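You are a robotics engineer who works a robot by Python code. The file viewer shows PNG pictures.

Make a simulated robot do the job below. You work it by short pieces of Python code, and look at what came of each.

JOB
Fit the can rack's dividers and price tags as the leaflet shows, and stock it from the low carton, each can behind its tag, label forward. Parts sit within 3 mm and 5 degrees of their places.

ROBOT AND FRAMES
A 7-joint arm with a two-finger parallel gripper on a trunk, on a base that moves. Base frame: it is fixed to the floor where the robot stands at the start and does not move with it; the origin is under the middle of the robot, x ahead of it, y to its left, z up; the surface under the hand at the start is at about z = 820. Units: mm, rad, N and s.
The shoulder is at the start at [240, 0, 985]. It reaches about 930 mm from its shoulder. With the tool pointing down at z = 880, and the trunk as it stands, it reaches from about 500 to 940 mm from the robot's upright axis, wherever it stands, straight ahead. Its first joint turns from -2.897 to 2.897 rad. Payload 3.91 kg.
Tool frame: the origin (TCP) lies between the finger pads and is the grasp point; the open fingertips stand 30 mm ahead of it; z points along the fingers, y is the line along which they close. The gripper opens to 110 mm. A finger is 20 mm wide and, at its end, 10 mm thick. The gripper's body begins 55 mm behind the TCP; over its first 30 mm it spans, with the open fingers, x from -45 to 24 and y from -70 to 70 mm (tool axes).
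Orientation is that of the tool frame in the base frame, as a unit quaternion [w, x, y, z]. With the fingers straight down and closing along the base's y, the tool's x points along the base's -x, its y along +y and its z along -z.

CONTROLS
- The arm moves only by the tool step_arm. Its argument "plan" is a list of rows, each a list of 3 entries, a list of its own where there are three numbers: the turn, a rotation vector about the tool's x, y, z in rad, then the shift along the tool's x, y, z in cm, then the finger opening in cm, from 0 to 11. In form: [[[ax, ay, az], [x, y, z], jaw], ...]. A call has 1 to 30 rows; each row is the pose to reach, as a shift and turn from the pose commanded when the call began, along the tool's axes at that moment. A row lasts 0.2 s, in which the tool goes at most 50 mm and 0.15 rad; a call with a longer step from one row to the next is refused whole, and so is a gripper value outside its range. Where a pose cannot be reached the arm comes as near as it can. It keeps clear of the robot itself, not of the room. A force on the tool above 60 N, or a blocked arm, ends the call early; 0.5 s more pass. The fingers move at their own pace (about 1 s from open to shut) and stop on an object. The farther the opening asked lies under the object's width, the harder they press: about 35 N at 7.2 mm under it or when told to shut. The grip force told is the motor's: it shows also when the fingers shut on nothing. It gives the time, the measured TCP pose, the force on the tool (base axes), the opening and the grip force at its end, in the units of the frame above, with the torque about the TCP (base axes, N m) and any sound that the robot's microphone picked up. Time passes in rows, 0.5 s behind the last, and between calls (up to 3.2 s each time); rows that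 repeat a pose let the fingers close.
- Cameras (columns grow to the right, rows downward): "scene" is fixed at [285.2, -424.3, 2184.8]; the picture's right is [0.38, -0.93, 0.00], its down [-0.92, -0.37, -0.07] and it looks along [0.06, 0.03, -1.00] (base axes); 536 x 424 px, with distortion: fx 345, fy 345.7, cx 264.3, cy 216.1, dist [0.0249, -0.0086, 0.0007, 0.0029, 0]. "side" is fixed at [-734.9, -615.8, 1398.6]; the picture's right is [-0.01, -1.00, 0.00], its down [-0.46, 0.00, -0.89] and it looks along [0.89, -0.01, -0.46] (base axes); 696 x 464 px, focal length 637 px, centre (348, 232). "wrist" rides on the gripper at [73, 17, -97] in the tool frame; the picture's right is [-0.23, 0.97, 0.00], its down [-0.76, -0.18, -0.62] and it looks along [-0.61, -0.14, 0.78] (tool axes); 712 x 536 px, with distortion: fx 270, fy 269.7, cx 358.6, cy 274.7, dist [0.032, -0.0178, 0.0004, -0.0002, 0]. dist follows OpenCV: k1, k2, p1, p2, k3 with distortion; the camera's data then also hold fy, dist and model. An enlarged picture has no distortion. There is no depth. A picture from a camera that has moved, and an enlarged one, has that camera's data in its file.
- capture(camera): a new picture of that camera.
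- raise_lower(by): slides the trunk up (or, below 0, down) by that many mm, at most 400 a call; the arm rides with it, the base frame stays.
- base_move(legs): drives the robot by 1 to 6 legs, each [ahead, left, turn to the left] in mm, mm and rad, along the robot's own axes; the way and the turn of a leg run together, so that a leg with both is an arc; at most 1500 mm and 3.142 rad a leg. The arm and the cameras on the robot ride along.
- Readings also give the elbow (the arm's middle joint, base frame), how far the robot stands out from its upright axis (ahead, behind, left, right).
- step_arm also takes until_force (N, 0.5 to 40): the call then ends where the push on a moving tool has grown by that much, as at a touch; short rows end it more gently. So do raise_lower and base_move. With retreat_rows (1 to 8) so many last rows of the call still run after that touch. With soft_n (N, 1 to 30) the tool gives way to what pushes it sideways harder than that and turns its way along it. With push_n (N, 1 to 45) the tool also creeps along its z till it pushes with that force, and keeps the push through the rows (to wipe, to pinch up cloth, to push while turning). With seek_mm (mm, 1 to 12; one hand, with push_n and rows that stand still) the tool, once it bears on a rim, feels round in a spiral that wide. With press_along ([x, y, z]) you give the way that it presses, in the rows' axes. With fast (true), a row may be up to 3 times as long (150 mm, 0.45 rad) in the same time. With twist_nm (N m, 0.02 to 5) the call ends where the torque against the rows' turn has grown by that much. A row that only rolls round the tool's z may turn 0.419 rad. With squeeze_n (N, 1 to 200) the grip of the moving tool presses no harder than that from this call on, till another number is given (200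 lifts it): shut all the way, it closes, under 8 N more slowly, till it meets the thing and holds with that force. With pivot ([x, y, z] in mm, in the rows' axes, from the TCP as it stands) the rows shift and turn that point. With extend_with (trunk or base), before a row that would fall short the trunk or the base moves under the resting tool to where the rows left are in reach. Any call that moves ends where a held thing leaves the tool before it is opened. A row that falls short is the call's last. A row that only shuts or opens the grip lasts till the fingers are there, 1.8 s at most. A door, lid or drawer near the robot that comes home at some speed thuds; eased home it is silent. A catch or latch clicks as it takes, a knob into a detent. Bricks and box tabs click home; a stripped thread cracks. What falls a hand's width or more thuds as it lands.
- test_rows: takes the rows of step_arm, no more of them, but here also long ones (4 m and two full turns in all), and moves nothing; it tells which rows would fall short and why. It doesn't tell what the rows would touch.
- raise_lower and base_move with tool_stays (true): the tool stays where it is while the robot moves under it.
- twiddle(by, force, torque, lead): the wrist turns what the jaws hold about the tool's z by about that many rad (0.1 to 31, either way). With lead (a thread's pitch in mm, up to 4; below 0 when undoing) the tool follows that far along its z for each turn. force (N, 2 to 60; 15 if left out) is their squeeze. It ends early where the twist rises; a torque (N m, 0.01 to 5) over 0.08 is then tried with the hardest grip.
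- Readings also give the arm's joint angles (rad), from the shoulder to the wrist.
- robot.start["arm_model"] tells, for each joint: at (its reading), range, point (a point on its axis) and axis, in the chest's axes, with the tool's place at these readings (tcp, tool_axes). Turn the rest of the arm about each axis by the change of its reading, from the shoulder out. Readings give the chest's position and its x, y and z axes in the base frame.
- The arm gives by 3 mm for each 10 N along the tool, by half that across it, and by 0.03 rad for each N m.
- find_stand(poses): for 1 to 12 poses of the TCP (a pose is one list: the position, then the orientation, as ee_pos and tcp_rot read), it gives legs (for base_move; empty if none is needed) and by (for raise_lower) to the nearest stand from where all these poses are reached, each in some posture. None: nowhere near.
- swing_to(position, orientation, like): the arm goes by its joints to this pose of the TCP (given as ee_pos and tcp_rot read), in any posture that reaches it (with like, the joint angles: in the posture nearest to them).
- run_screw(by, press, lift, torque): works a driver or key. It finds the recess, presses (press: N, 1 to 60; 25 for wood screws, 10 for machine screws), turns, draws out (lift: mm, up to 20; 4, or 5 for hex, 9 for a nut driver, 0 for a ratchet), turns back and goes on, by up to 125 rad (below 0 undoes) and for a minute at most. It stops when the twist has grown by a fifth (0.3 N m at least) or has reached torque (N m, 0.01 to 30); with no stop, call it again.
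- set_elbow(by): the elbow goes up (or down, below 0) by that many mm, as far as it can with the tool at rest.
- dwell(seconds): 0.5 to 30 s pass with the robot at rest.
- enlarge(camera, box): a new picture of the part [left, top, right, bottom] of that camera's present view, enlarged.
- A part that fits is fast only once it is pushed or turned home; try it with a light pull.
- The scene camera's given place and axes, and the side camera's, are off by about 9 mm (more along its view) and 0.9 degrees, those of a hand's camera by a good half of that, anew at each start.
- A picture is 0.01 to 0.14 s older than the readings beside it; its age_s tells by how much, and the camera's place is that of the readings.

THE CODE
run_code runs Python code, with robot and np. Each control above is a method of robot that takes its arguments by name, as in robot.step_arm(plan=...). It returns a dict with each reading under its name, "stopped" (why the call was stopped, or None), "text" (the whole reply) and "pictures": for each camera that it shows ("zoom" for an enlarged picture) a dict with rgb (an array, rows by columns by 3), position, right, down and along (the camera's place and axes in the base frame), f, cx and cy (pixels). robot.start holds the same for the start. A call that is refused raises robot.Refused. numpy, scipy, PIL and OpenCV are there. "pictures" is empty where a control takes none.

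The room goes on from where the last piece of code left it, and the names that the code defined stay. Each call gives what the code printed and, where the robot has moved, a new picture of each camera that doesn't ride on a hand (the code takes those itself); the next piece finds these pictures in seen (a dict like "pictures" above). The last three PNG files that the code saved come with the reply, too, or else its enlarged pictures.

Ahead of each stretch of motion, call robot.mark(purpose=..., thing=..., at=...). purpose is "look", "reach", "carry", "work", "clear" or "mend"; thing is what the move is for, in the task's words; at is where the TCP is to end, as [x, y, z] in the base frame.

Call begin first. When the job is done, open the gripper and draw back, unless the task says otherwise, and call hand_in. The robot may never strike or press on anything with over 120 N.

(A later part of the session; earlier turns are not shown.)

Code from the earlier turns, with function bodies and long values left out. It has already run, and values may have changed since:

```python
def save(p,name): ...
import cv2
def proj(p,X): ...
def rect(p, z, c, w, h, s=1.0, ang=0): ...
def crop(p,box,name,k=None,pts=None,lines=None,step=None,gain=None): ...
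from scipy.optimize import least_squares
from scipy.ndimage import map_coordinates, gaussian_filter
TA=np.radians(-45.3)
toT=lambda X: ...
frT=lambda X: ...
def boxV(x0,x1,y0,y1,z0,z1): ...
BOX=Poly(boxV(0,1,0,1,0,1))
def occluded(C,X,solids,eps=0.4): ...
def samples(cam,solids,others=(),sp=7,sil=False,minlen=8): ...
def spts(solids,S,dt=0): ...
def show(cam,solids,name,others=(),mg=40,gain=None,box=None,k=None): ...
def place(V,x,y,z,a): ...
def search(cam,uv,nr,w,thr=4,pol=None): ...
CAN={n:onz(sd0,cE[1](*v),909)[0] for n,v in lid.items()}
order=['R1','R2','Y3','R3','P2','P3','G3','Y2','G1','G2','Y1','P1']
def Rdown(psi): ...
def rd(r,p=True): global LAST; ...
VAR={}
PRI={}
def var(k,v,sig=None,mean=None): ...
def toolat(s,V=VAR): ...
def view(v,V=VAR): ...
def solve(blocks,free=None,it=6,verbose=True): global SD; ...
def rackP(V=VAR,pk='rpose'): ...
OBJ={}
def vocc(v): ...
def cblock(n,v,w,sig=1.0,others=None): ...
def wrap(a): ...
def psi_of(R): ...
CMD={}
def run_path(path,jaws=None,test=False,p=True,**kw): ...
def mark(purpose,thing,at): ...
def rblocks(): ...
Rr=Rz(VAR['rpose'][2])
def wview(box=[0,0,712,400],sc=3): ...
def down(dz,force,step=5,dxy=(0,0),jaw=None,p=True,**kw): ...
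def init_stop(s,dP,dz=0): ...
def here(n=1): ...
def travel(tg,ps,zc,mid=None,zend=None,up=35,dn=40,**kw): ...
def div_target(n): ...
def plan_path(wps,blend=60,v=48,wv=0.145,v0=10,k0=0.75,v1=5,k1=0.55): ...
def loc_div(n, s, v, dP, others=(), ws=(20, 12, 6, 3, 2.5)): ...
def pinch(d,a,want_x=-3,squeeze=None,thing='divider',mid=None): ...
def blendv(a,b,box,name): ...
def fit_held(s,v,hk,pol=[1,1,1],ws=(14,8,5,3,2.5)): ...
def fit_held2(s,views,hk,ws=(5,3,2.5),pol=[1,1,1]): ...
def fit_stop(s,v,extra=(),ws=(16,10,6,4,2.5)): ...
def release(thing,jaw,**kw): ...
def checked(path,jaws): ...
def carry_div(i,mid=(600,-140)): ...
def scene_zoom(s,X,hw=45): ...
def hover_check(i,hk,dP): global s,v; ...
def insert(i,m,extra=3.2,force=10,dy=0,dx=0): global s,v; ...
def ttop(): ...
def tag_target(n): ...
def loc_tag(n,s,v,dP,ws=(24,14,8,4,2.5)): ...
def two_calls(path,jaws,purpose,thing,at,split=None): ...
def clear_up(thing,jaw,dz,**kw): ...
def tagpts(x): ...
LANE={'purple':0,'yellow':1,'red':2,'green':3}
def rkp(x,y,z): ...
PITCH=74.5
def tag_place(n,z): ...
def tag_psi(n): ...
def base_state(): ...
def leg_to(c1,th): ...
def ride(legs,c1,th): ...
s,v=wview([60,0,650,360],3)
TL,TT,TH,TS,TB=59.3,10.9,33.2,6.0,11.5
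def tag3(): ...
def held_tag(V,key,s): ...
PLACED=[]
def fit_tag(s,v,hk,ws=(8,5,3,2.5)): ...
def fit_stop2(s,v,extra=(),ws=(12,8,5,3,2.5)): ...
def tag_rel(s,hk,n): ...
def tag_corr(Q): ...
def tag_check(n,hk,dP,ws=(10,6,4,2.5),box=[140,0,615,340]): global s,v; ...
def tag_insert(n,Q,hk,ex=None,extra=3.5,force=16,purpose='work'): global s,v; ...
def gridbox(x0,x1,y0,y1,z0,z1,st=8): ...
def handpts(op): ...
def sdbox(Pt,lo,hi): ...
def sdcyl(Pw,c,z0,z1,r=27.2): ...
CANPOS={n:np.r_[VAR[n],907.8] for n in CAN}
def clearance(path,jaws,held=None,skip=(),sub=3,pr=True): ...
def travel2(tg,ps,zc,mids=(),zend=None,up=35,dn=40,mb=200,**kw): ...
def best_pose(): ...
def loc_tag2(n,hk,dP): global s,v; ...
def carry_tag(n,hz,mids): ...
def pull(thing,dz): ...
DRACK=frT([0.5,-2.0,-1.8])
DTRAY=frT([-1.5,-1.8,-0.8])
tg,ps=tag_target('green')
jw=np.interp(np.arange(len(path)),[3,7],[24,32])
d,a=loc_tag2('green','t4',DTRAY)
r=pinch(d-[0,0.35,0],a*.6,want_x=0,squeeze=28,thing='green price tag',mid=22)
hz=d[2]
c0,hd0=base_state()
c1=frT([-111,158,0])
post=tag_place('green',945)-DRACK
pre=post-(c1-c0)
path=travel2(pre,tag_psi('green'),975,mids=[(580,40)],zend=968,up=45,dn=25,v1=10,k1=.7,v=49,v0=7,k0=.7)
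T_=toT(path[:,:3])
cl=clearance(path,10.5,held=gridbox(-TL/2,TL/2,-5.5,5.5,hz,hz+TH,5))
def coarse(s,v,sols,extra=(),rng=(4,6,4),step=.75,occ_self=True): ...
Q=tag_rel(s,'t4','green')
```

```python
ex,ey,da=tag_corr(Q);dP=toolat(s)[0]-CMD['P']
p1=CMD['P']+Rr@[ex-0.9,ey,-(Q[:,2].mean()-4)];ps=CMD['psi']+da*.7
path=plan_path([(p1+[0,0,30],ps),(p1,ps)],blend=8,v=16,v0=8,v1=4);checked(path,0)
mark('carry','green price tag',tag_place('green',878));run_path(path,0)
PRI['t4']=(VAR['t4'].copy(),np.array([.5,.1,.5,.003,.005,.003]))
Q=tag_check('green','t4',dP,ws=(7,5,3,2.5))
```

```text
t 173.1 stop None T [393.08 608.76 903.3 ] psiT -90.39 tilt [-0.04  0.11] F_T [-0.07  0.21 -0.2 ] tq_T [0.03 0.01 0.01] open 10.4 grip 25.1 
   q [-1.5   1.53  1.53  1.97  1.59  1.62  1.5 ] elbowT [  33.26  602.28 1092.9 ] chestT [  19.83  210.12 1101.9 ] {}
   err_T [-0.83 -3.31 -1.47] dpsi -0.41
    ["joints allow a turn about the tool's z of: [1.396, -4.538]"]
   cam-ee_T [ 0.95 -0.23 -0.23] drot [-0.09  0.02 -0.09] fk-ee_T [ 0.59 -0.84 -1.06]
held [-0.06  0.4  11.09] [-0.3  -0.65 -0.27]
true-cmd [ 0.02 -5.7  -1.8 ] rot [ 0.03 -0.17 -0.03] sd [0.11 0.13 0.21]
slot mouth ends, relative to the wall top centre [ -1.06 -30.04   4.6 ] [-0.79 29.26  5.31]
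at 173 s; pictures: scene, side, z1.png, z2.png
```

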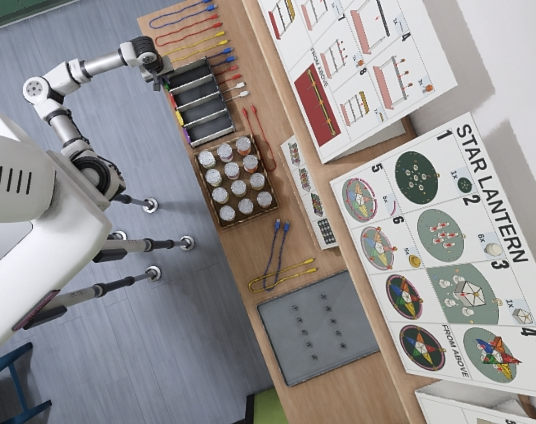

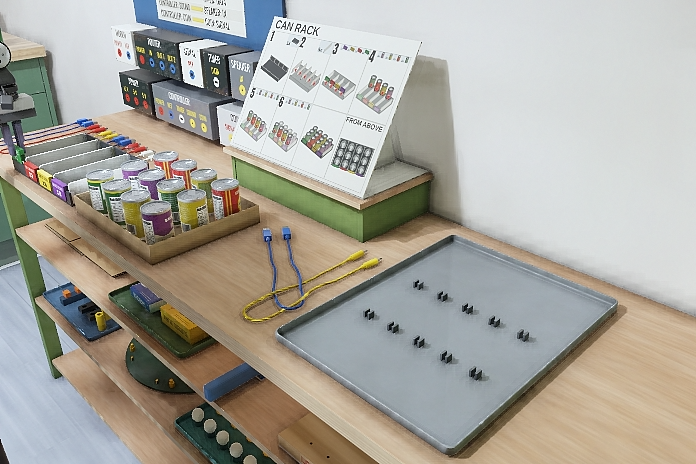

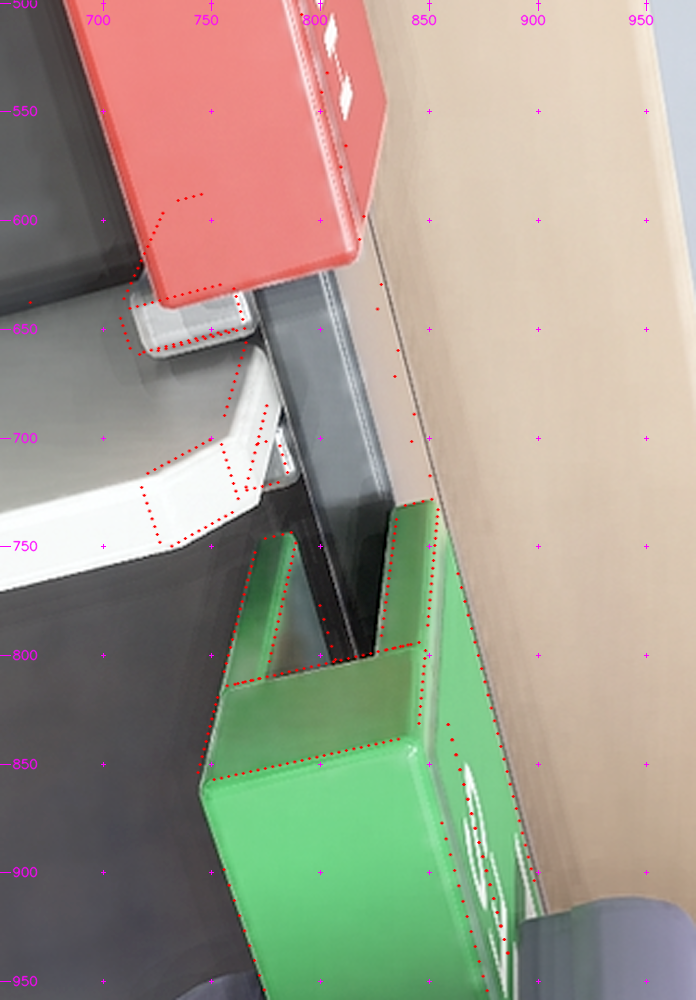

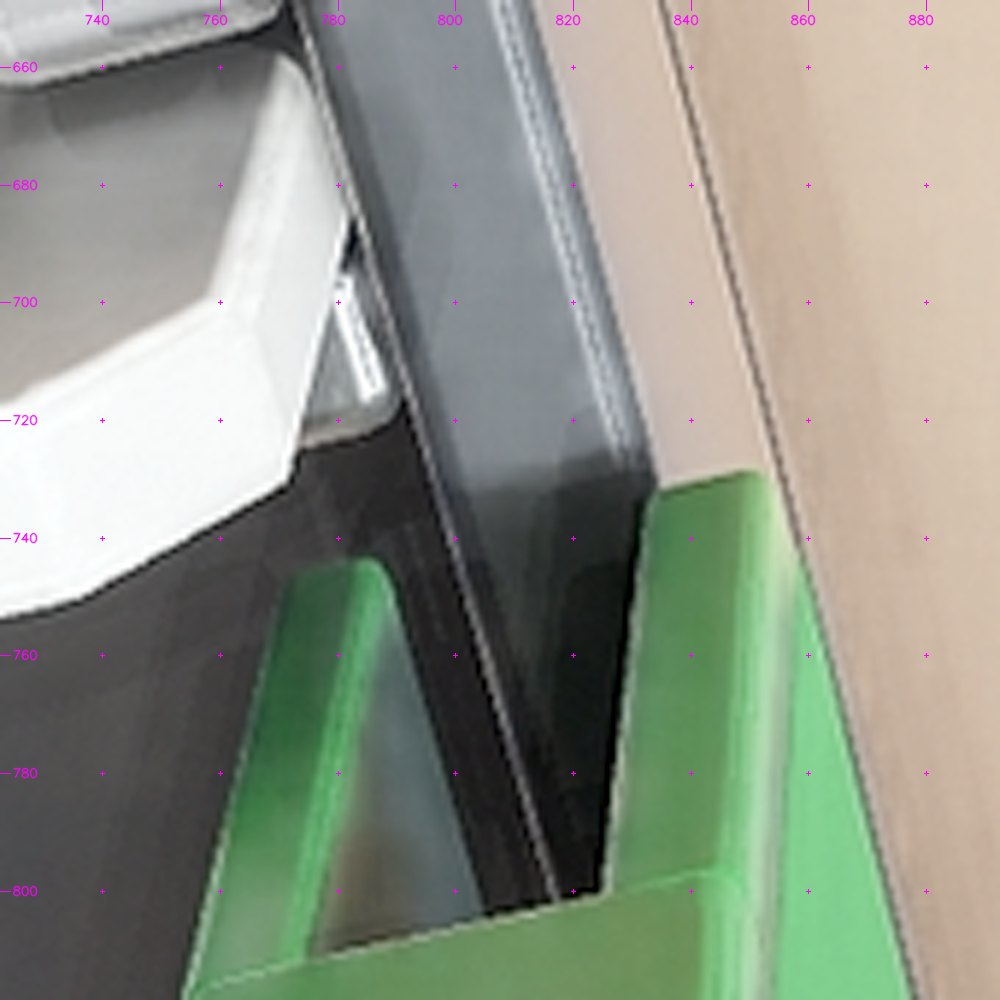

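```python
r,Q=tag_insert('green',Q,'t4',ex=-0.3,extra=4.2)
```

```text
t 175.0 stop None T [393.22 609.05 878.3 ] psiT -89.78 tilt [0.17 0.19] F_T [ 0.57 -0.7  14.  ] tq_T [-0.01  0.08  0.  ] open 10.4 grip 25.0 
   q [-1.5   1.5   1.58  1.97  1.63  1.59  1.5 ] elbowT [  31.06  603.47 1077.5 ] chestT [  19.41  209.83 1102.6 ] {'heard': 'snap'}
   err_T [-0.39 -3.42  4.38] dpsi 0.03
    ["joints allow a turn about the tool's z of: [1.396, -4.538]", 'heard: snap']
   cam-ee_T [-0.26 -1.09  1.46] drot [ 0.11  0.02 -0.1 ] fk-ee_T [-0.57 -0.2  -0.81]
held [ 0.02  0.39 10.91] [-0.29 -0.69 -0.16]
true-cmd [ 0.12 -6.62  4.61] rot [-0.02 -0.01 -0.05] sd [0.13 0.08 0.31]
slot mouth ends, relative to the wall top centre [ -0.89 -30.82 -19.56] [ -1.13  28.48 -19.05]
seated would be -21.700000000000003
at 175 s; pictures: scene, side, z1.png, z2.png
```

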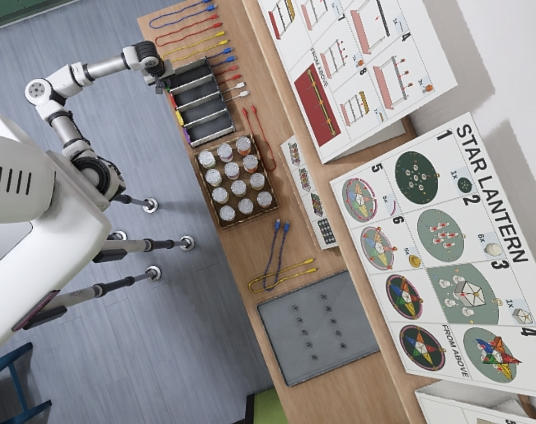

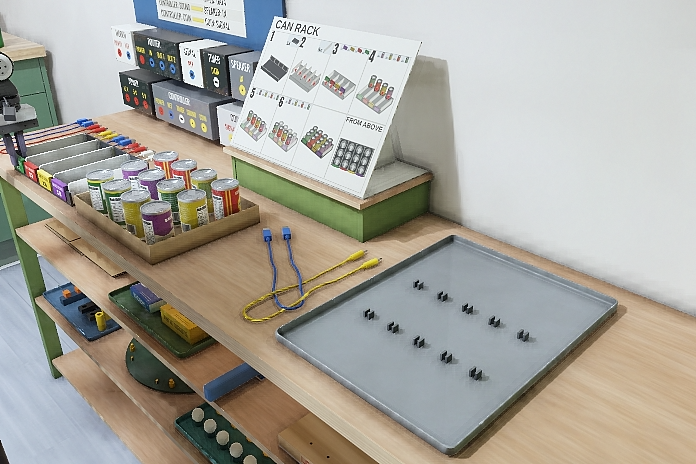

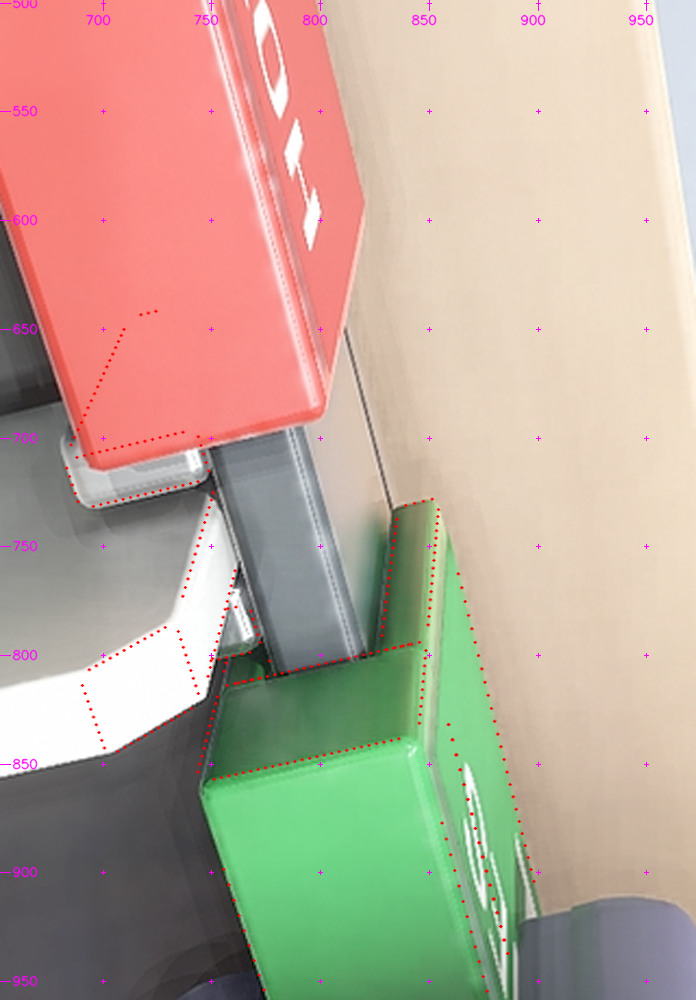

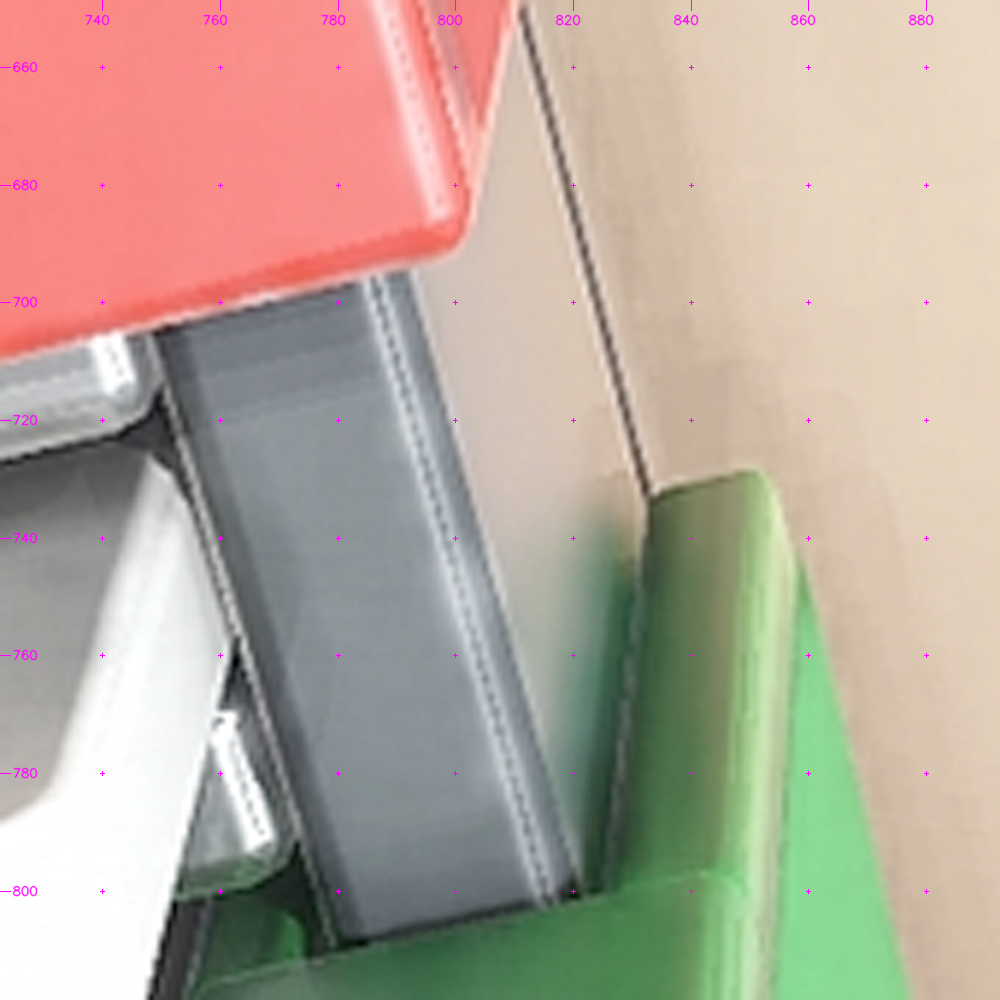

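```python
r=pull('green price tag',7.2)
PLACED.append((BOX,place(boxV(-TT/2,TT/2,-TL/2,TL/2,0,TH),*tag_place('green',0)[:2],rackP()['zr']-20.6,VAR['rpose'][2])))
def tab_angle(cam,C,guess=None,rng=180,occ=(),zt=-0.8):
    # tab: a strip about 13.7 mm wide from 2 mm off the centre to the rim; returns its direction (base frame)
    sc=6;im=rect(cam,C[2]+zt,C,60,60,sc,0).astype(np.float32).mean(2);g=gaussian_filter(im,1.3);gy,gx=np.gradient(g)
    t=np.linspace(3.5,22,38);u=np.linspace(-5.5,5.5,14)
    def score(a,off,hw,r0):
        d=np.array([np.cos(a),np.sin(a)]);n=np.array([-d[1],d[0]]);tot=0
        for Pn,nn in((t[:,None]*d+(off+hw)*n,n),(t[:,None]*d+(off-hw)*n,n),(r0*d+(u[:,None]+off)*n,d)):
            col=(30-Pn[:,1])*sc;row=(30-Pn[:,0])*sc
            e=map_coordinates(gx,[row,col],order=1)*(-nn[1])+map_coordinates(gy,[row,col],order=1)*(-nn[0]);tot+=np.sqrt(abs(e.mean()))*len(e)
        return tot/90
    A=np.radians(np.arange(-rng,rng+.1,1.5))+(guess or 0);res=[(score(a,o,6.8,r0),a,o,r0) for a in A for o in(-.8,-.4,0,.4,.8) for r0 in(1.5,2.2,2.9)]
    b=max(res);from scipy.optimize import minimize
    so=minimize(lambda x:-score(x[0]/50,x[1],x[2],x[3]),[b[1]*50,b[2],6.8,b[3]],method='Nelder-Mead',options=dict(xatol=.01,fatol=1e-4,initial_simplex=np.array([b[1]*50,b[2],6.8,b[3]])+np.vstack([np.zeros(4),np.diag([.8,.25,.25,.3])])))
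    return so.x[0]/50,-so.fun,so.x[1:],im
TAB0={'R1':-42,'R2':-24,'Y3':-52,'R3':-30,'P2':18,'P3':-32,'G3':98,'Y2':56,'G1':-14,'G2':4,'Y1':57,'P1':-33};TAB={}
for n in order:
    C=np.r_[VAR[n],907.8];out=[]
    for v_ in('scene1','side0','w0'):
        a_,sc_,x_,_=tab_angle(view(v_),C,TA+np.radians(TAB0[n]),12);out.append((round(float(np.degrees(a_-TA)),1),round(float(sc_),1)))
    TAB[n]=TA+np.radians(np.median([o[0] for o in out]));print(n,out)
def unwrap(cam,C,tab,z0=826,z1=907,s=2.2):
    th=tab+np.radians(np.arange(-180,180,360/(170*s)));z=np.arange(z1,z0,-1/s)
    X=np.stack([np.broadcast_to(C[0]+26.6*np.cos(th),(len(z),len(th))),np.broadcast_to(C[1]+26.6*np.sin(th),(len(z),len(th))),np.broadcast_to(z[:,None],(len(z),len(th)))],-1)
    uv=proj(cam,X.reshape(-1,3)).reshape(len(z),len(th),2).astype(np.float32);im=cv2.remap(cam['rgb'],uv[...,0],uv[...,1],cv2.INTER_LINEAR)
    d=cam['position'][:2]-C[:2];vis=(np.cos(th)*d[0]+np.sin(th)*d[1])-26.6>0.15*np.linalg.norm(d);im[:,~vis]=0;return im
ims=[]
for n in['R1','R2','R3','G1','G2','G3','Y1','Y2','Y3','P1','P2','P3']:
    C=np.r_[VAR[n],907.8];im=unwrap(view('side0'),C,TAB[n]).copy()
    if n in('G1','G2','P2','P3'):
        i2=unwrap(view('w5'),C,TAB[n]);m_=i2.max((0,2))>0;im[:,m_]=i2[:,m_]
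    cv2.line(im,(im.shape[1]//2,0),(im.shape[1]//2,25),(255,0,255),1);cv2.putText(im,n,(3,16),0,.6,(255,0,255),2);ims.append(im)
save(np.vstack([np.hstack(ims[i:i+3]) for i in range(0,12,3)]),'z1.png')
```

```text
t 176.1 stop None T [393.29 609.12 878.4 ] psiT -89.78 tilt [0.08 0.41] F_T [-0.85  0.56 -3.1 ] tq_T [-0.02 -0.02 -0.01] open 10.4 grip 24.9 
   q [-1.5   1.51  1.58  1.97  1.63  1.59  1.5 ] elbowT [  31.01  601.14 1077.8 ] chestT [  19.48  210.33 1102.4 ] {'mean force': [0.17, -0.11, -2.48]}
   err_T [-0.38 -3.27 -2.72] dpsi 0.03
    ['mean force: [0.17, -0.11, -2.48]', "joints allow a turn about the tool's z of: [1.396, -4.538]"]
R1 [(-40.9, 1.8), (-52.3, 2.5), (-39.5, 1.9)]
R2 [(-23.8, 1.8), (-33.7, 2.0), (-23.2, 2.1)]
Y3 [(-50.4, 2.0), (-49.7, 2.2), (-50.8, 2.4)]
R3 [(-31.4, 1.9), (-30.4, 2.8), (-31.0, 2.3)]
P2 [(17.2, 2.0), (17.2, 2.6), (16.5, 2.2)]
P3 [(-34.4, 1.7), (-34.7, 2.6), (-34.5, 2.7)]
G3 [(97.8, 2.5), (98.8, 3.0), (98.4, 3.5)]
Y2 [(57.7, 2.4), (57.0, 2.4), (57.5, 3.3)]
G1 [(-16.9, 1.5), (-17.7, 2.8), (-16.2, 2.0)]
G2 [(8.0, 2.0), (7.4, 2.8), (7.6, 2.0)]
Y1 [(60.5, 2.1), (59.9, 3.1), (60.3, 3.3)]
P1 [(-30.2, 1.8), (-29.9, 2.7), (-30.0, 3.0)]
at 176 s; pictures: scene, side, z1.png
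```

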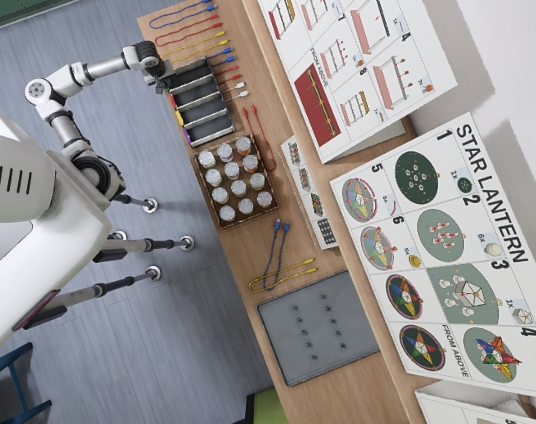

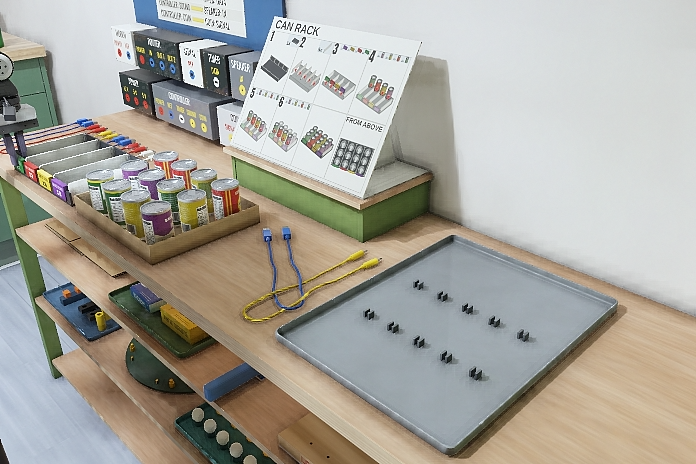

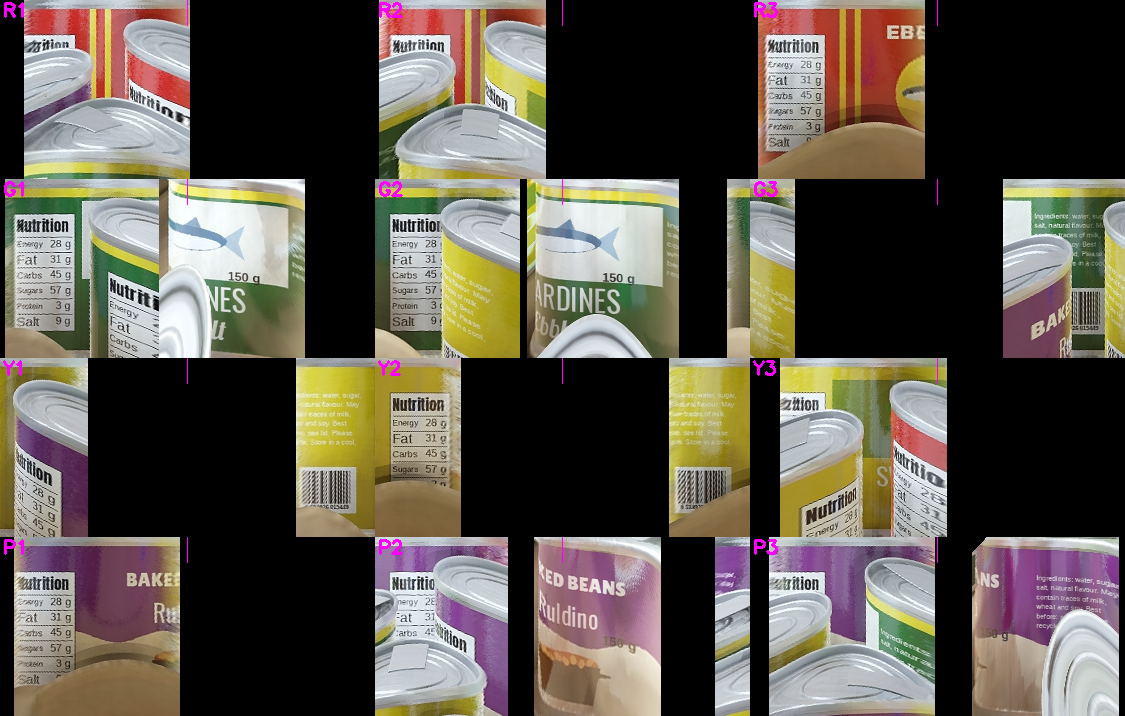

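```python
DRACK=frT([0.0,-5.6,-2.0]);DCART=frT([-0.5,-4.5,-1.5]);GZ=4.0
PLAN=[('G3',-112),('R1',-10),('Y1',-150),('P3',-4),('Y2',-150),('R2',6.5),('G2',-150),('P1',0),('P2',-150),('Y3',-20),('G1',-165),('R3',0)]
n,p_=PLAN[0];ps=TA+np.radians(p_);tg=np.r_[VAR[n],907.8+GZ]
path=travel2(tg+[0,0,42]-DCART,ps,975,v=46,up=45,dn=20,v1=7,k1=.6);print(len(path))
jw=np.interp(np.arange(len(path)),[2,7],[24,63]);cl=clearance(path,jw);checked(path,jw)
release('green price tag',24)
mark('reach','green can',tg);run_path(path,jw)
s,v=wview([60,0,650,350],3);init_stop(s,0.5*DCART+0.5*(best_pose()-CMD['P']));c=view(v)
a=np.linspace(0,2*np.pi,60)
circ=lambda C,r=27.1:np.c_[C[0]+r*np.cos(a),C[1]+r*np.sin(a),np.full(len(a),C[2])]
crop(c,[0,0,3000,3000],'z1.png',lines=[proj(c,circ(C)) for C in CANPOS.values() if (C-c['position'])@c['along']>60]);
```

```text
16
clearance {'G3': (17.8, 16.0), 'Y3': (18.4, 16.0), 'Y1': (19.3, 16.0), 'divs': (20.1, 1.0), 'P3': (33.6, 16.0)}
    ['mean force: [-0.24, 0.01, -1.49]', "joints allow a turn about the tool's z of: [1.396, -4.538]"]
t 180.7 stop None T [504.29 112.38 955.2 ] psiT -111.97 tilt [0.02 0.47] F_T [0.78 0.5  0.8 ] tq_T [-0.01  0.04  0.  ] open 62.5 grip 0.1 
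   q [-0.34  1.73  1.5   2.1   1.4   1.54  0.58] elbowT [ 396.69  459.58 1164.2 ] chestT [  19.41  210.26 1102.2 ] {}
   err_T [-3.61 -3.04 -0.1 ] dpsi 0.03
    ["joints allow a turn about the tool's z of: [2.443, -3.665]"]
   cam-ee_T [ 0.33 -0.58  0.09] drot [ 0.01 -0.06  0.18] fk-ee_T [-1.44 -0.1  -0.63]
at 181 s; pictures: scene, side, z1.png
```

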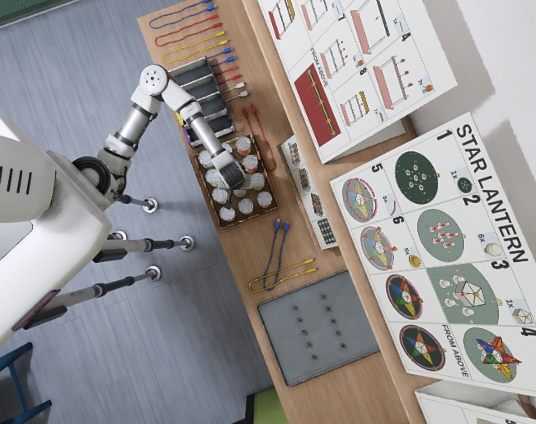

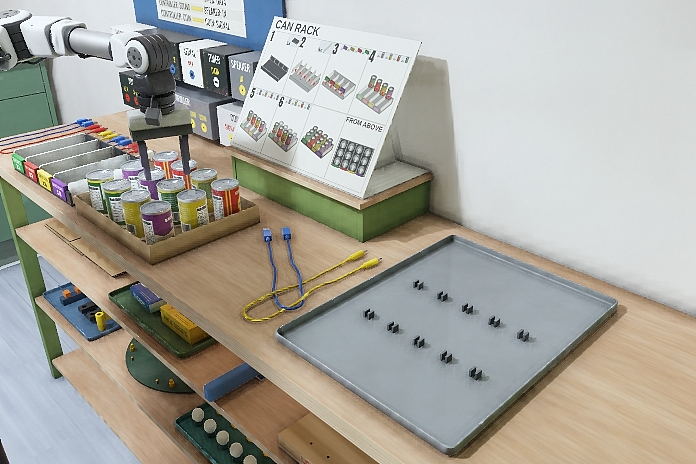

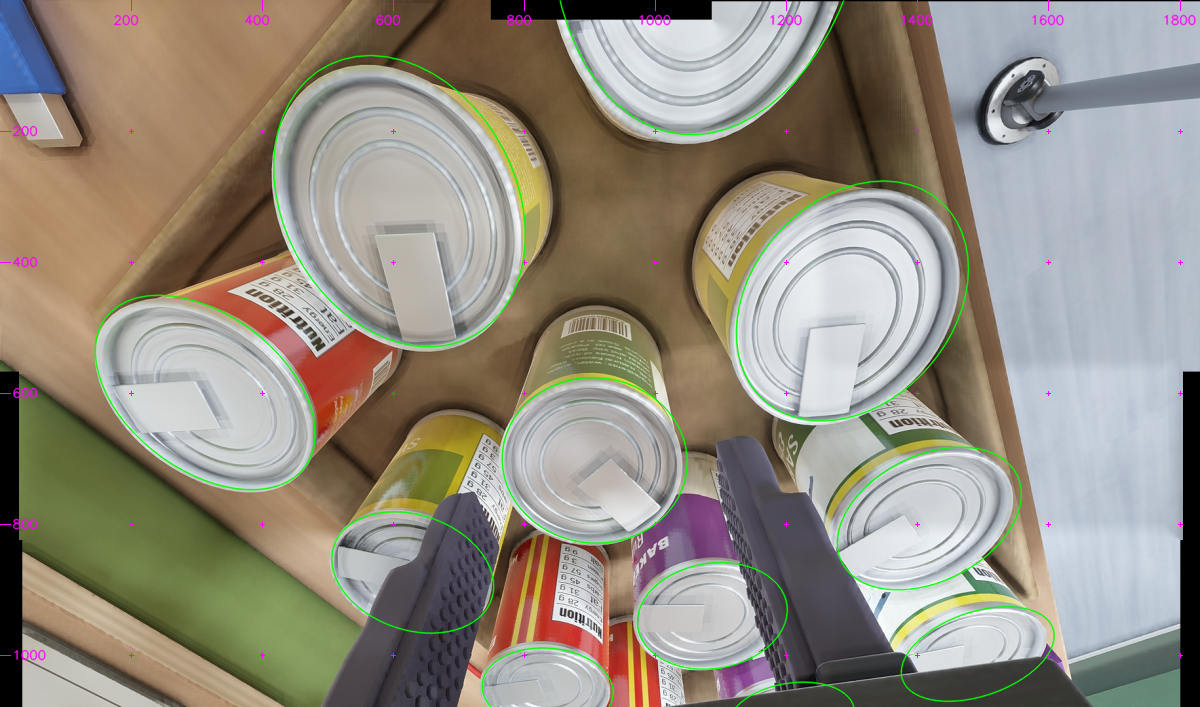

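```python
print(CANPOS['G3'],CAN['G3'],TAB['G3'],v,s, LAST['joint angles'])
def fit_cans(s,v,names,ws=(10,6,4,2.5,2.5)):
    for w in ws:
        solve([b for b in [cblock(n,v,w) for n in names] if b],free=['s_'+s],it=3,verbose=False)
    print('true-cmd',toT(toolat(s)[0]-CMD['P']),'rot',np.degrees(VAR['s_'+s][:3]),'sd',SD['s_'+s][3:])
def ring(C,r=27.13,n=60):
    a=np.arange(n+1)*2*np.pi/n;return np.c_[C[0]+r*np.cos(a),C[1]+r*np.sin(a),np.full(n+1,C[2])]
fit_cans(s,v,['G3','Y2','R3','Y3','P1','Y1'])
c=view(v)
crop(c,[0,0,3000,3000],'a.png',lines=[proj(c,ring(CANPOS[n])) for n in ['G3','Y2','R3','Y3','P1','Y1']]);
```

```text
[ 435.75 -282.64  907.8 ] [ 436.27 -282.19  909.25] 0.9267698328089892 w36 36 [-0.339, 1.733, 1.504, 2.105, 1.395, 1.539, 0.578]
true-cmd [-4.11 -4.37 -0.29] rot [ 0.02 -0.07  0.09] sd [0.04 0.04 0.04]
at 181 s; pictures: a.png
```

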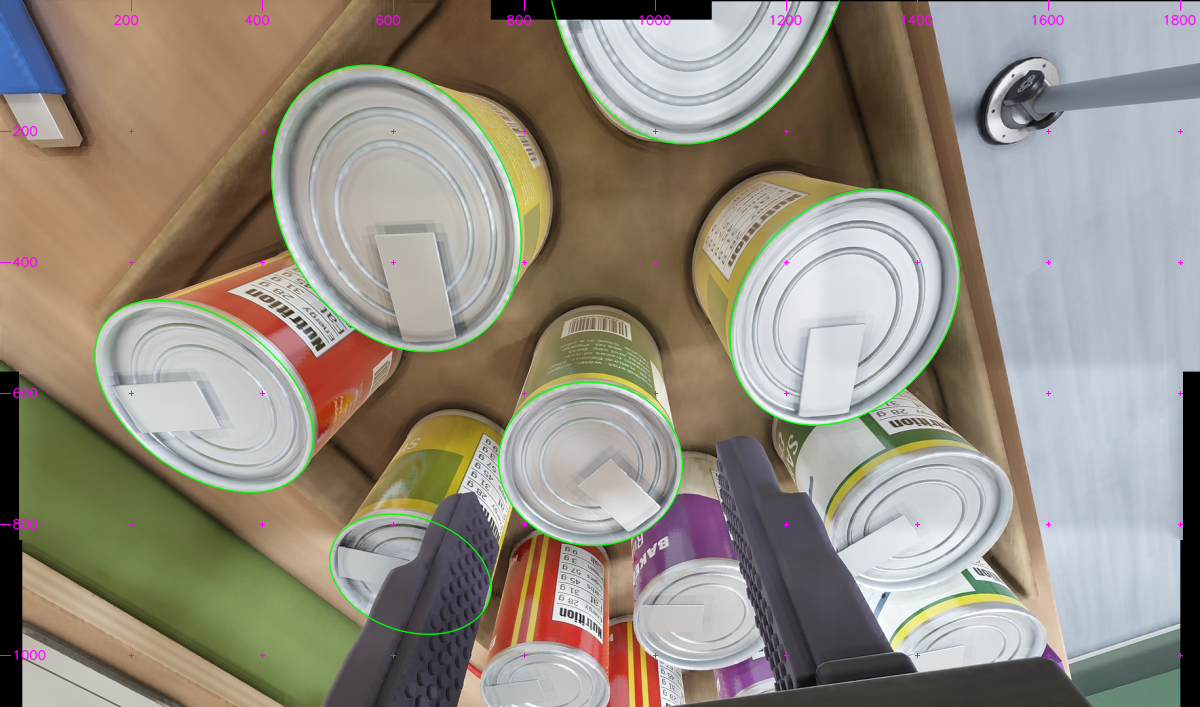

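```python
DCART=frT([-4.1,-4.3,-0.4])
n='G3'
a_,sc_,ex_,_=tab_angle(view(v),CANPOS[n],TAB[n],6);print('tab T',np.degrees(a_-TA),np.degrees(TAB[n]-TA),sc_,ex_)
TAB[n]=a_
tg=CANPOS[n]+[0,0,GZ]-DCART
path=plan_path([(tg,CMD['psi'])]);print(len(path),toT(tg-CMD['P']))
path=np.vstack([path,path[-1:]]);jaws=[63]*(len(path)-1)+[0]
checked(path,jaws)
mark('reach','green can',CANPOS[n]+[0,0,GZ])
r=run_path(path,jaws,squeeze_n=28)
s,v=wview();init_stop(s,DCART)
fit_cans(s,v,['Y2','R3','Y3','P1','Y1'])
c=view(v)
crop(c,[0,0,3000,3000],'a.png',lines=[proj(c,ring(CANPOS[n])) for n in ['G3','Y2','R3','Y3','P1','Y1']]);
```

```text
tab T 98.23528350931939 98.4 3.4389954155279914 [0.36 6.89 1.47]
4 [  3.6  -0.2 -43.1]
t 182.7 stop None T [509.89 110.79 912.9 ] psiT -112.44 tilt [0.02 0.47] F_T [-0.35 -0.07  0.3 ] tq_T [-0.01 -0.    0.01] open 52.4 grip 26.7 
   q [-0.33  1.68  1.59  2.1   1.48  1.49  0.59] elbowT [ 403.41  459.69 1143.8 ] chestT [  19.41  210.26 1102.1 ] {}
   err_T [-1.61 -4.44  0.7 ] dpsi -0.44
    ["joints allow a turn about the tool's z of: [2.269, -3.665]"]
   cam-ee_T [ 0.73 -1.02  1.11] drot [0.14 0.02 0.1 ] fk-ee_T [-1.14  0.51 -0.83]
true-cmd [-3.12 -4.9   0.49] rot [-0.27 -0.12 -0.12] sd [0.03 0.05 0.05]
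at 183 s; pictures: scene, side, a.png
```

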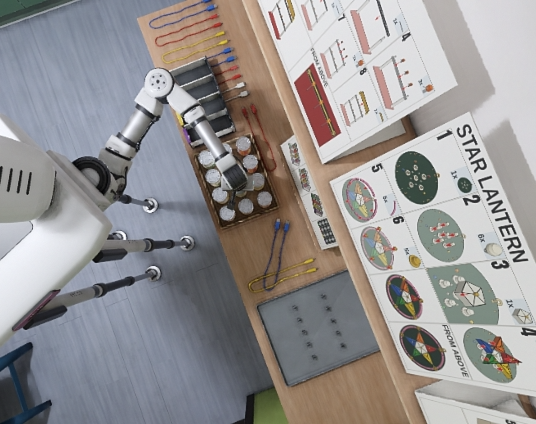

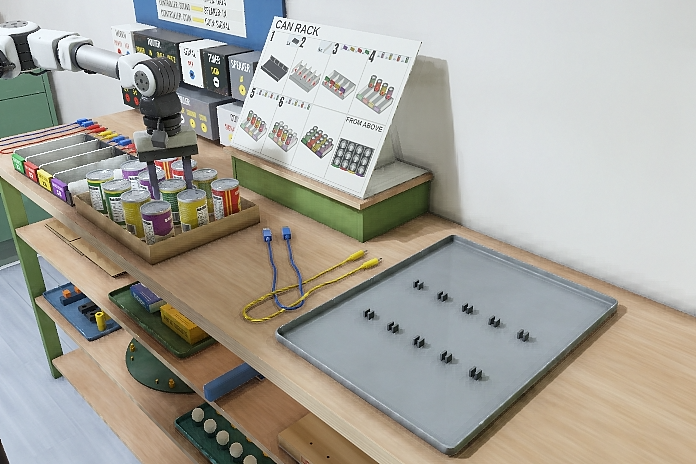

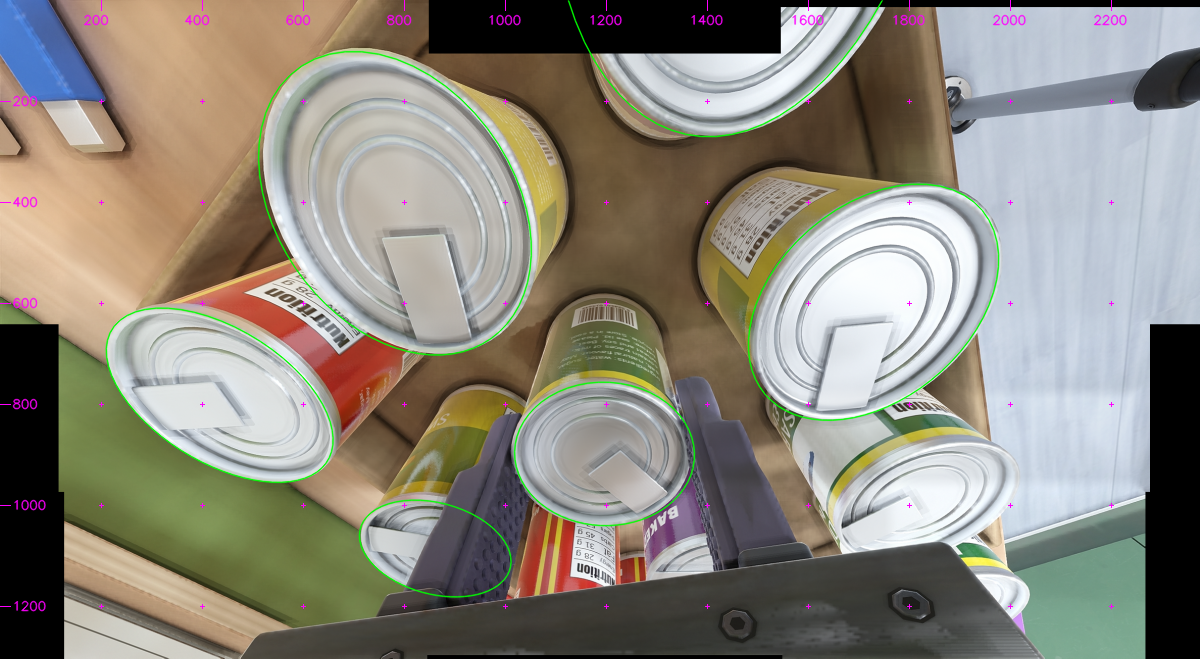

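```python
def lid_fit(c,x0,ws=(10,6,4,2.5,2.5),fix=(5,5,1.5,.05),half=None,occ=(),n=120):
    x=np.array(x0,float);x0=x.copy();a=np.arange(n)*2*np.pi/n
    pts=lambda x,a:np.c_[x[0]+x[3]*np.cos(a),x[1]+x[3]*np.sin(a),np.full(len(a),x[2])]
    for w in ws:
        X=pts(x,a);uv=proj(c,X);tg=proj(c,pts(x,a+.01))-uv;tg/=np.linalg.norm(tg,axis=1,keepdims=True);nr=np.c_[-tg[:,1],tg[:,0]]
        H,W=c['rgb'].shape[:2];far=np.sum((X-c['position'])[:,:2]*np.c_[np.cos(a),np.sin(a)],1)>0
        ok=(uv[:,0]>8)&(uv[:,0]<W-8)&(uv[:,1]>8)&(uv[:,1]<H-8)&~occluded(c['position'],X,list(occ))
        if half=='far': ok&=far
        q,o2,wt=search(c,uv[ok],nr[ok],w,5);aa=a[ok][o2];q=q[o2];nr=nr[ok][o2];wt=wt[o2]
        res=lambda x:np.r_[np.sum((proj(c,pts(x,aa))-q)*nr,1)*wt,(x-x0)/np.array(fix)]
        so=least_squares(res,x,loss='cauchy',f_scale=max(.6,w/4));x=so.x
    return x,np.median(np.abs(so.fun[:-4])),len(aa)
HC={}
def held_can(n,s,v,guess=None,rng=10,pr=True):
    c=view(v);P,R=toolat(s);h0=HC[n]['h'] if n in HC else np.array([0,0,GZ]);C=P+R@h0
    x,e,k=lid_fit(c,np.r_[C,27.13]);h=R.T@(x[:3]-P)
    g=(psi_of(R)+HC[n]['da']) if n in HC else TAB[n]
    a,sc,ex,_=tab_angle(c,x[:3],g,rng);da=wrap(a-psi_of(R));HC[n]=dict(h=h,da=da,C=x[:3],a=a)
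    if pr: print(n,'in hand',h,'res %.2f n %d'%(e,k),'tab-psi %.1f'%np.degrees(da),'tabT %.1f'%np.degrees(wrap(a-TA)),'score %.1f'%sc,ex)
    return x[:3],a
C,a_=held_can('G3',s,v)
print(lid_fit(view(v),np.r_[C,27.13],half='far'),C,CANPOS['G3'])
RA=VAR['rpose'][2];ZF=rackP()['zf'];print(np.degrees(RA-TA),ZF)
ROWX=[58,0,-58]
COL={'G':'green','R':'red','Y':'yellow','P':'purple'}
def can_place(n):
    i=[p[0] for p in PLAN].index(n);return rkp(ROWX[i//4],(LANE[COL[n[0]]]-1.5)*PITCH,ZF+82.3)
def canpts(h):
    a=np.arange(24)*2*np.pi/24
    return np.vstack([np.c_[h[0]+27.1*np.cos(a),h[1]+27.1*np.sin(a),np.full(24,h[2]+z)] for z in np.linspace(0,82,9)]+[np.c_[h[0]+r_*np.cos(a),h[1]+r_*np.sin(a),np.full(24,h[2]+82)] for r_ in(0,13)])
def place_cmd(n,D,dpsi=0,rot=None):
    # commanded TCP and yaw with the can standing at its place
    ps=RA+np.pi-HC[n]['da']-dpsi
    ps=CMD['psi']+wrap(ps-CMD['psi']) if rot is None else CMD['psi']+np.radians(rot)+wrap(ps-CMD['psi']-np.radians(rot))
    return can_place(n)-Rdown(ps+dpsi)@HC[n]['h']-D,ps
tg,ps=place_cmd('G3',DRACK,rot=81.6);print(toT(tg),np.degrees(ps-TA))
hov=tg+frT([-1.5,0,12])
path=travel2(hov,ps,1012,zend=985,up=12,dn=25)
print(len(path));print(np.c_[toT(path[:,:3]),np.degrees(path[:,3]-TA)])
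clearance(path,52.4,held=canpts(HC['G3']['h']),skip=('G3',));checked(path,0)
```

```text
G3 in hand [-0.43 -0.18  5.2 ] res 0.29 n 105 tab-psi -149.6 tabT 97.9 score 3.7 [0.68 6.92 1.21]
(array([ 436.37, -283.77,  907.54,   27.13]), np.float64(0.14366745483385135), 69) [ 436.45 -283.81  907.49] [ 435.75 -282.64  907.8 ]
0.10605833284095478 828.4541327289444
[545.45 612.75 917.95] -30.326691692404246
17
[[ 511.5   115.22  926.7  -112.  ]
 [ 511.5   115.22  956.99 -112.  ]
 [ 511.6   116.72 1003.39 -111.75]
 [ 514.59  162.63 1009.28 -104.22]
 [ 517.66  209.58 1006.88  -96.51]
 [ 520.72  256.52 1004.33  -88.8 ]
 [ 523.78  303.47 1001.78  -81.1 ]
 [ 526.84  350.41  999.24  -73.39]
 [ 529.9   397.35  996.69  -65.69]
 [ 532.96  444.29  994.14  -57.98]
 [ 536.03  491.23  991.59  -50.27]
 [ 539.09  538.18  989.05  -42.57]
 [ 542.1   584.31  983.27  -35.  ]
 [ 543.86  611.37  966.59  -30.55]
 [ 543.95  612.75  947.62  -30.33]
 [ 543.95  612.75  936.46  -30.33]
 [ 543.95  612.75  929.95  -30.33]]
clearance {'divs': (2.5, 15.0), 'Y3': (4.4, 0.0), 'P2': (6.8, 7.0), 'P3': (10.4, 3.3), 'Y1': (10.6, 0.0)}
at 183 s; pictures: scene, side
```

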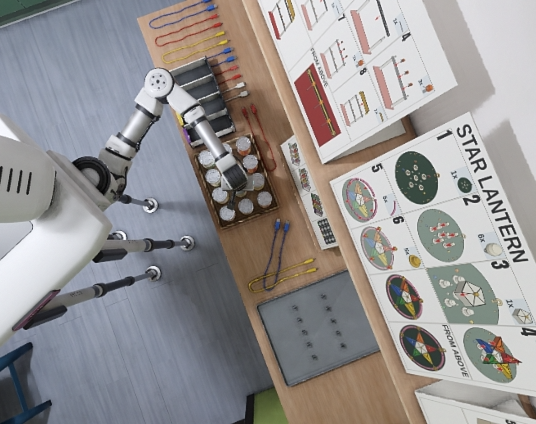

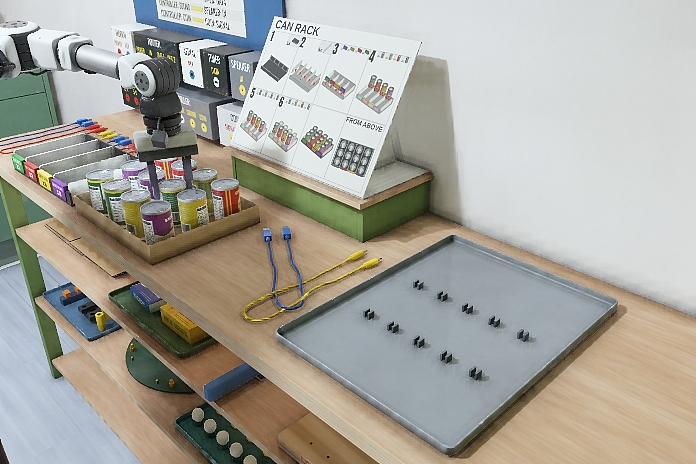

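```python
def lagged(path,tau=0.25,extra=2):
    full=np.vstack([here(),path,np.repeat(path[-1:],extra,0)]);x=full[0].copy();out=[]
    for i in range(1,len(full)):
        for f in np.linspace(.05,1,20):
            x+=(full[i-1]+(full[i]-full[i-1])*f-x)*(1-np.exp(-0.01/tau))
        out.append(x.copy())
    return np.array(out)
def clear2(path,jaws,D,held=None,skip=()):
    jaws=np.broadcast_to(jaws,len(path));P0=CMD['P'].copy();lp=lagged(path);d4=np.r_[D,0]
    try:
        CMD['P']=P0+D
        a=clearance(path+d4,jaws,held,skip,pr=False);b=clearance(lp+d4,np.r_[jaws,jaws[-1],jaws[-1]],held,skip,pr=False)
    finally: CMD['P']=P0
    print('clear',a,'\n lag ',b);return min(list(a.values())[0][0],list(b.values())[0][0])
def arc_to(tg,ps,zc,up=30,zend=None,dn=40,mids=(),**kw):
    p0=CMD['P'];ps0=CMD['psi'];pts=[np.r_[p0[:2],zc]]+[np.r_[frT([*m_,0])[:2],zc] for m_ in mids]+[np.r_[tg[:2],zend or zc]]
    L=np.r_[0,np.cumsum(np.linalg.norm(np.diff(pts,axis=0),axis=1))];f=L/L[-1]
    wps=[(p,ps0+(ps-ps0)*a) for p,a in zip(pts,f)]+[(np.array(tg),ps)]
    return plan_path(wps,blend=[(up,60)]+[200]*len(mids)+[(70,dn)],**kw)
hov=tg+[0,0,57]
path=arc_to(hov,ps,1028,up=25,zend=1005,dn=30)
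print(len(path));print(np.c_[toT(path[:,:3]),np.degrees(path[:,3]-TA)])
clear2(path,52.4,DCART,held=canpts(HC['G3']['h']),skip=('G3',));checked(path,0)
```

```text
17
[[ 511.5   115.22  926.28 -112.  ]
 [ 511.5   115.22  955.23 -112.  ]
 [ 511.5   115.22 1000.86 -112.  ]
 [ 513.77  148.5  1024.84 -106.54]
 [ 516.91  194.48 1024.34  -98.99]
 [ 520.05  240.45 1022.21  -91.44]
 [ 523.18  286.42 1020.09  -83.9 ]
 [ 526.32  332.39 1017.96  -76.35]
 [ 529.46  378.37 1015.84  -68.8 ]
 [ 532.59  424.34 1013.71  -61.26]
 [ 535.73  470.31 1011.58  -53.71]
 [ 538.87  516.28 1009.46  -46.16]
 [ 541.94  561.31 1006.77  -38.77]
 [ 543.99  591.33 1000.02  -33.84]
 [ 545.03  606.6   990.42  -31.34]
 [ 545.39  611.91  981.21  -30.46]
 [ 545.45  612.75  974.95  -30.33]]
clear {'Y3': (6.2, 0.0), 'Y1': (6.3, 0.0), 'P3': (16.3, 3.3), 'divs': (16.4, 17.0), 'Y2': (21.0, 2.7)} 
 lag  {'P3': (1.0, 4.3), 'Y3': (6.2, 0.0), 'Y1': (6.3, 0.0), 'divs': (18.4, 19.0), 'Y2': (21.0, 3.0)}
at 183 s; pictures: scene, side
```

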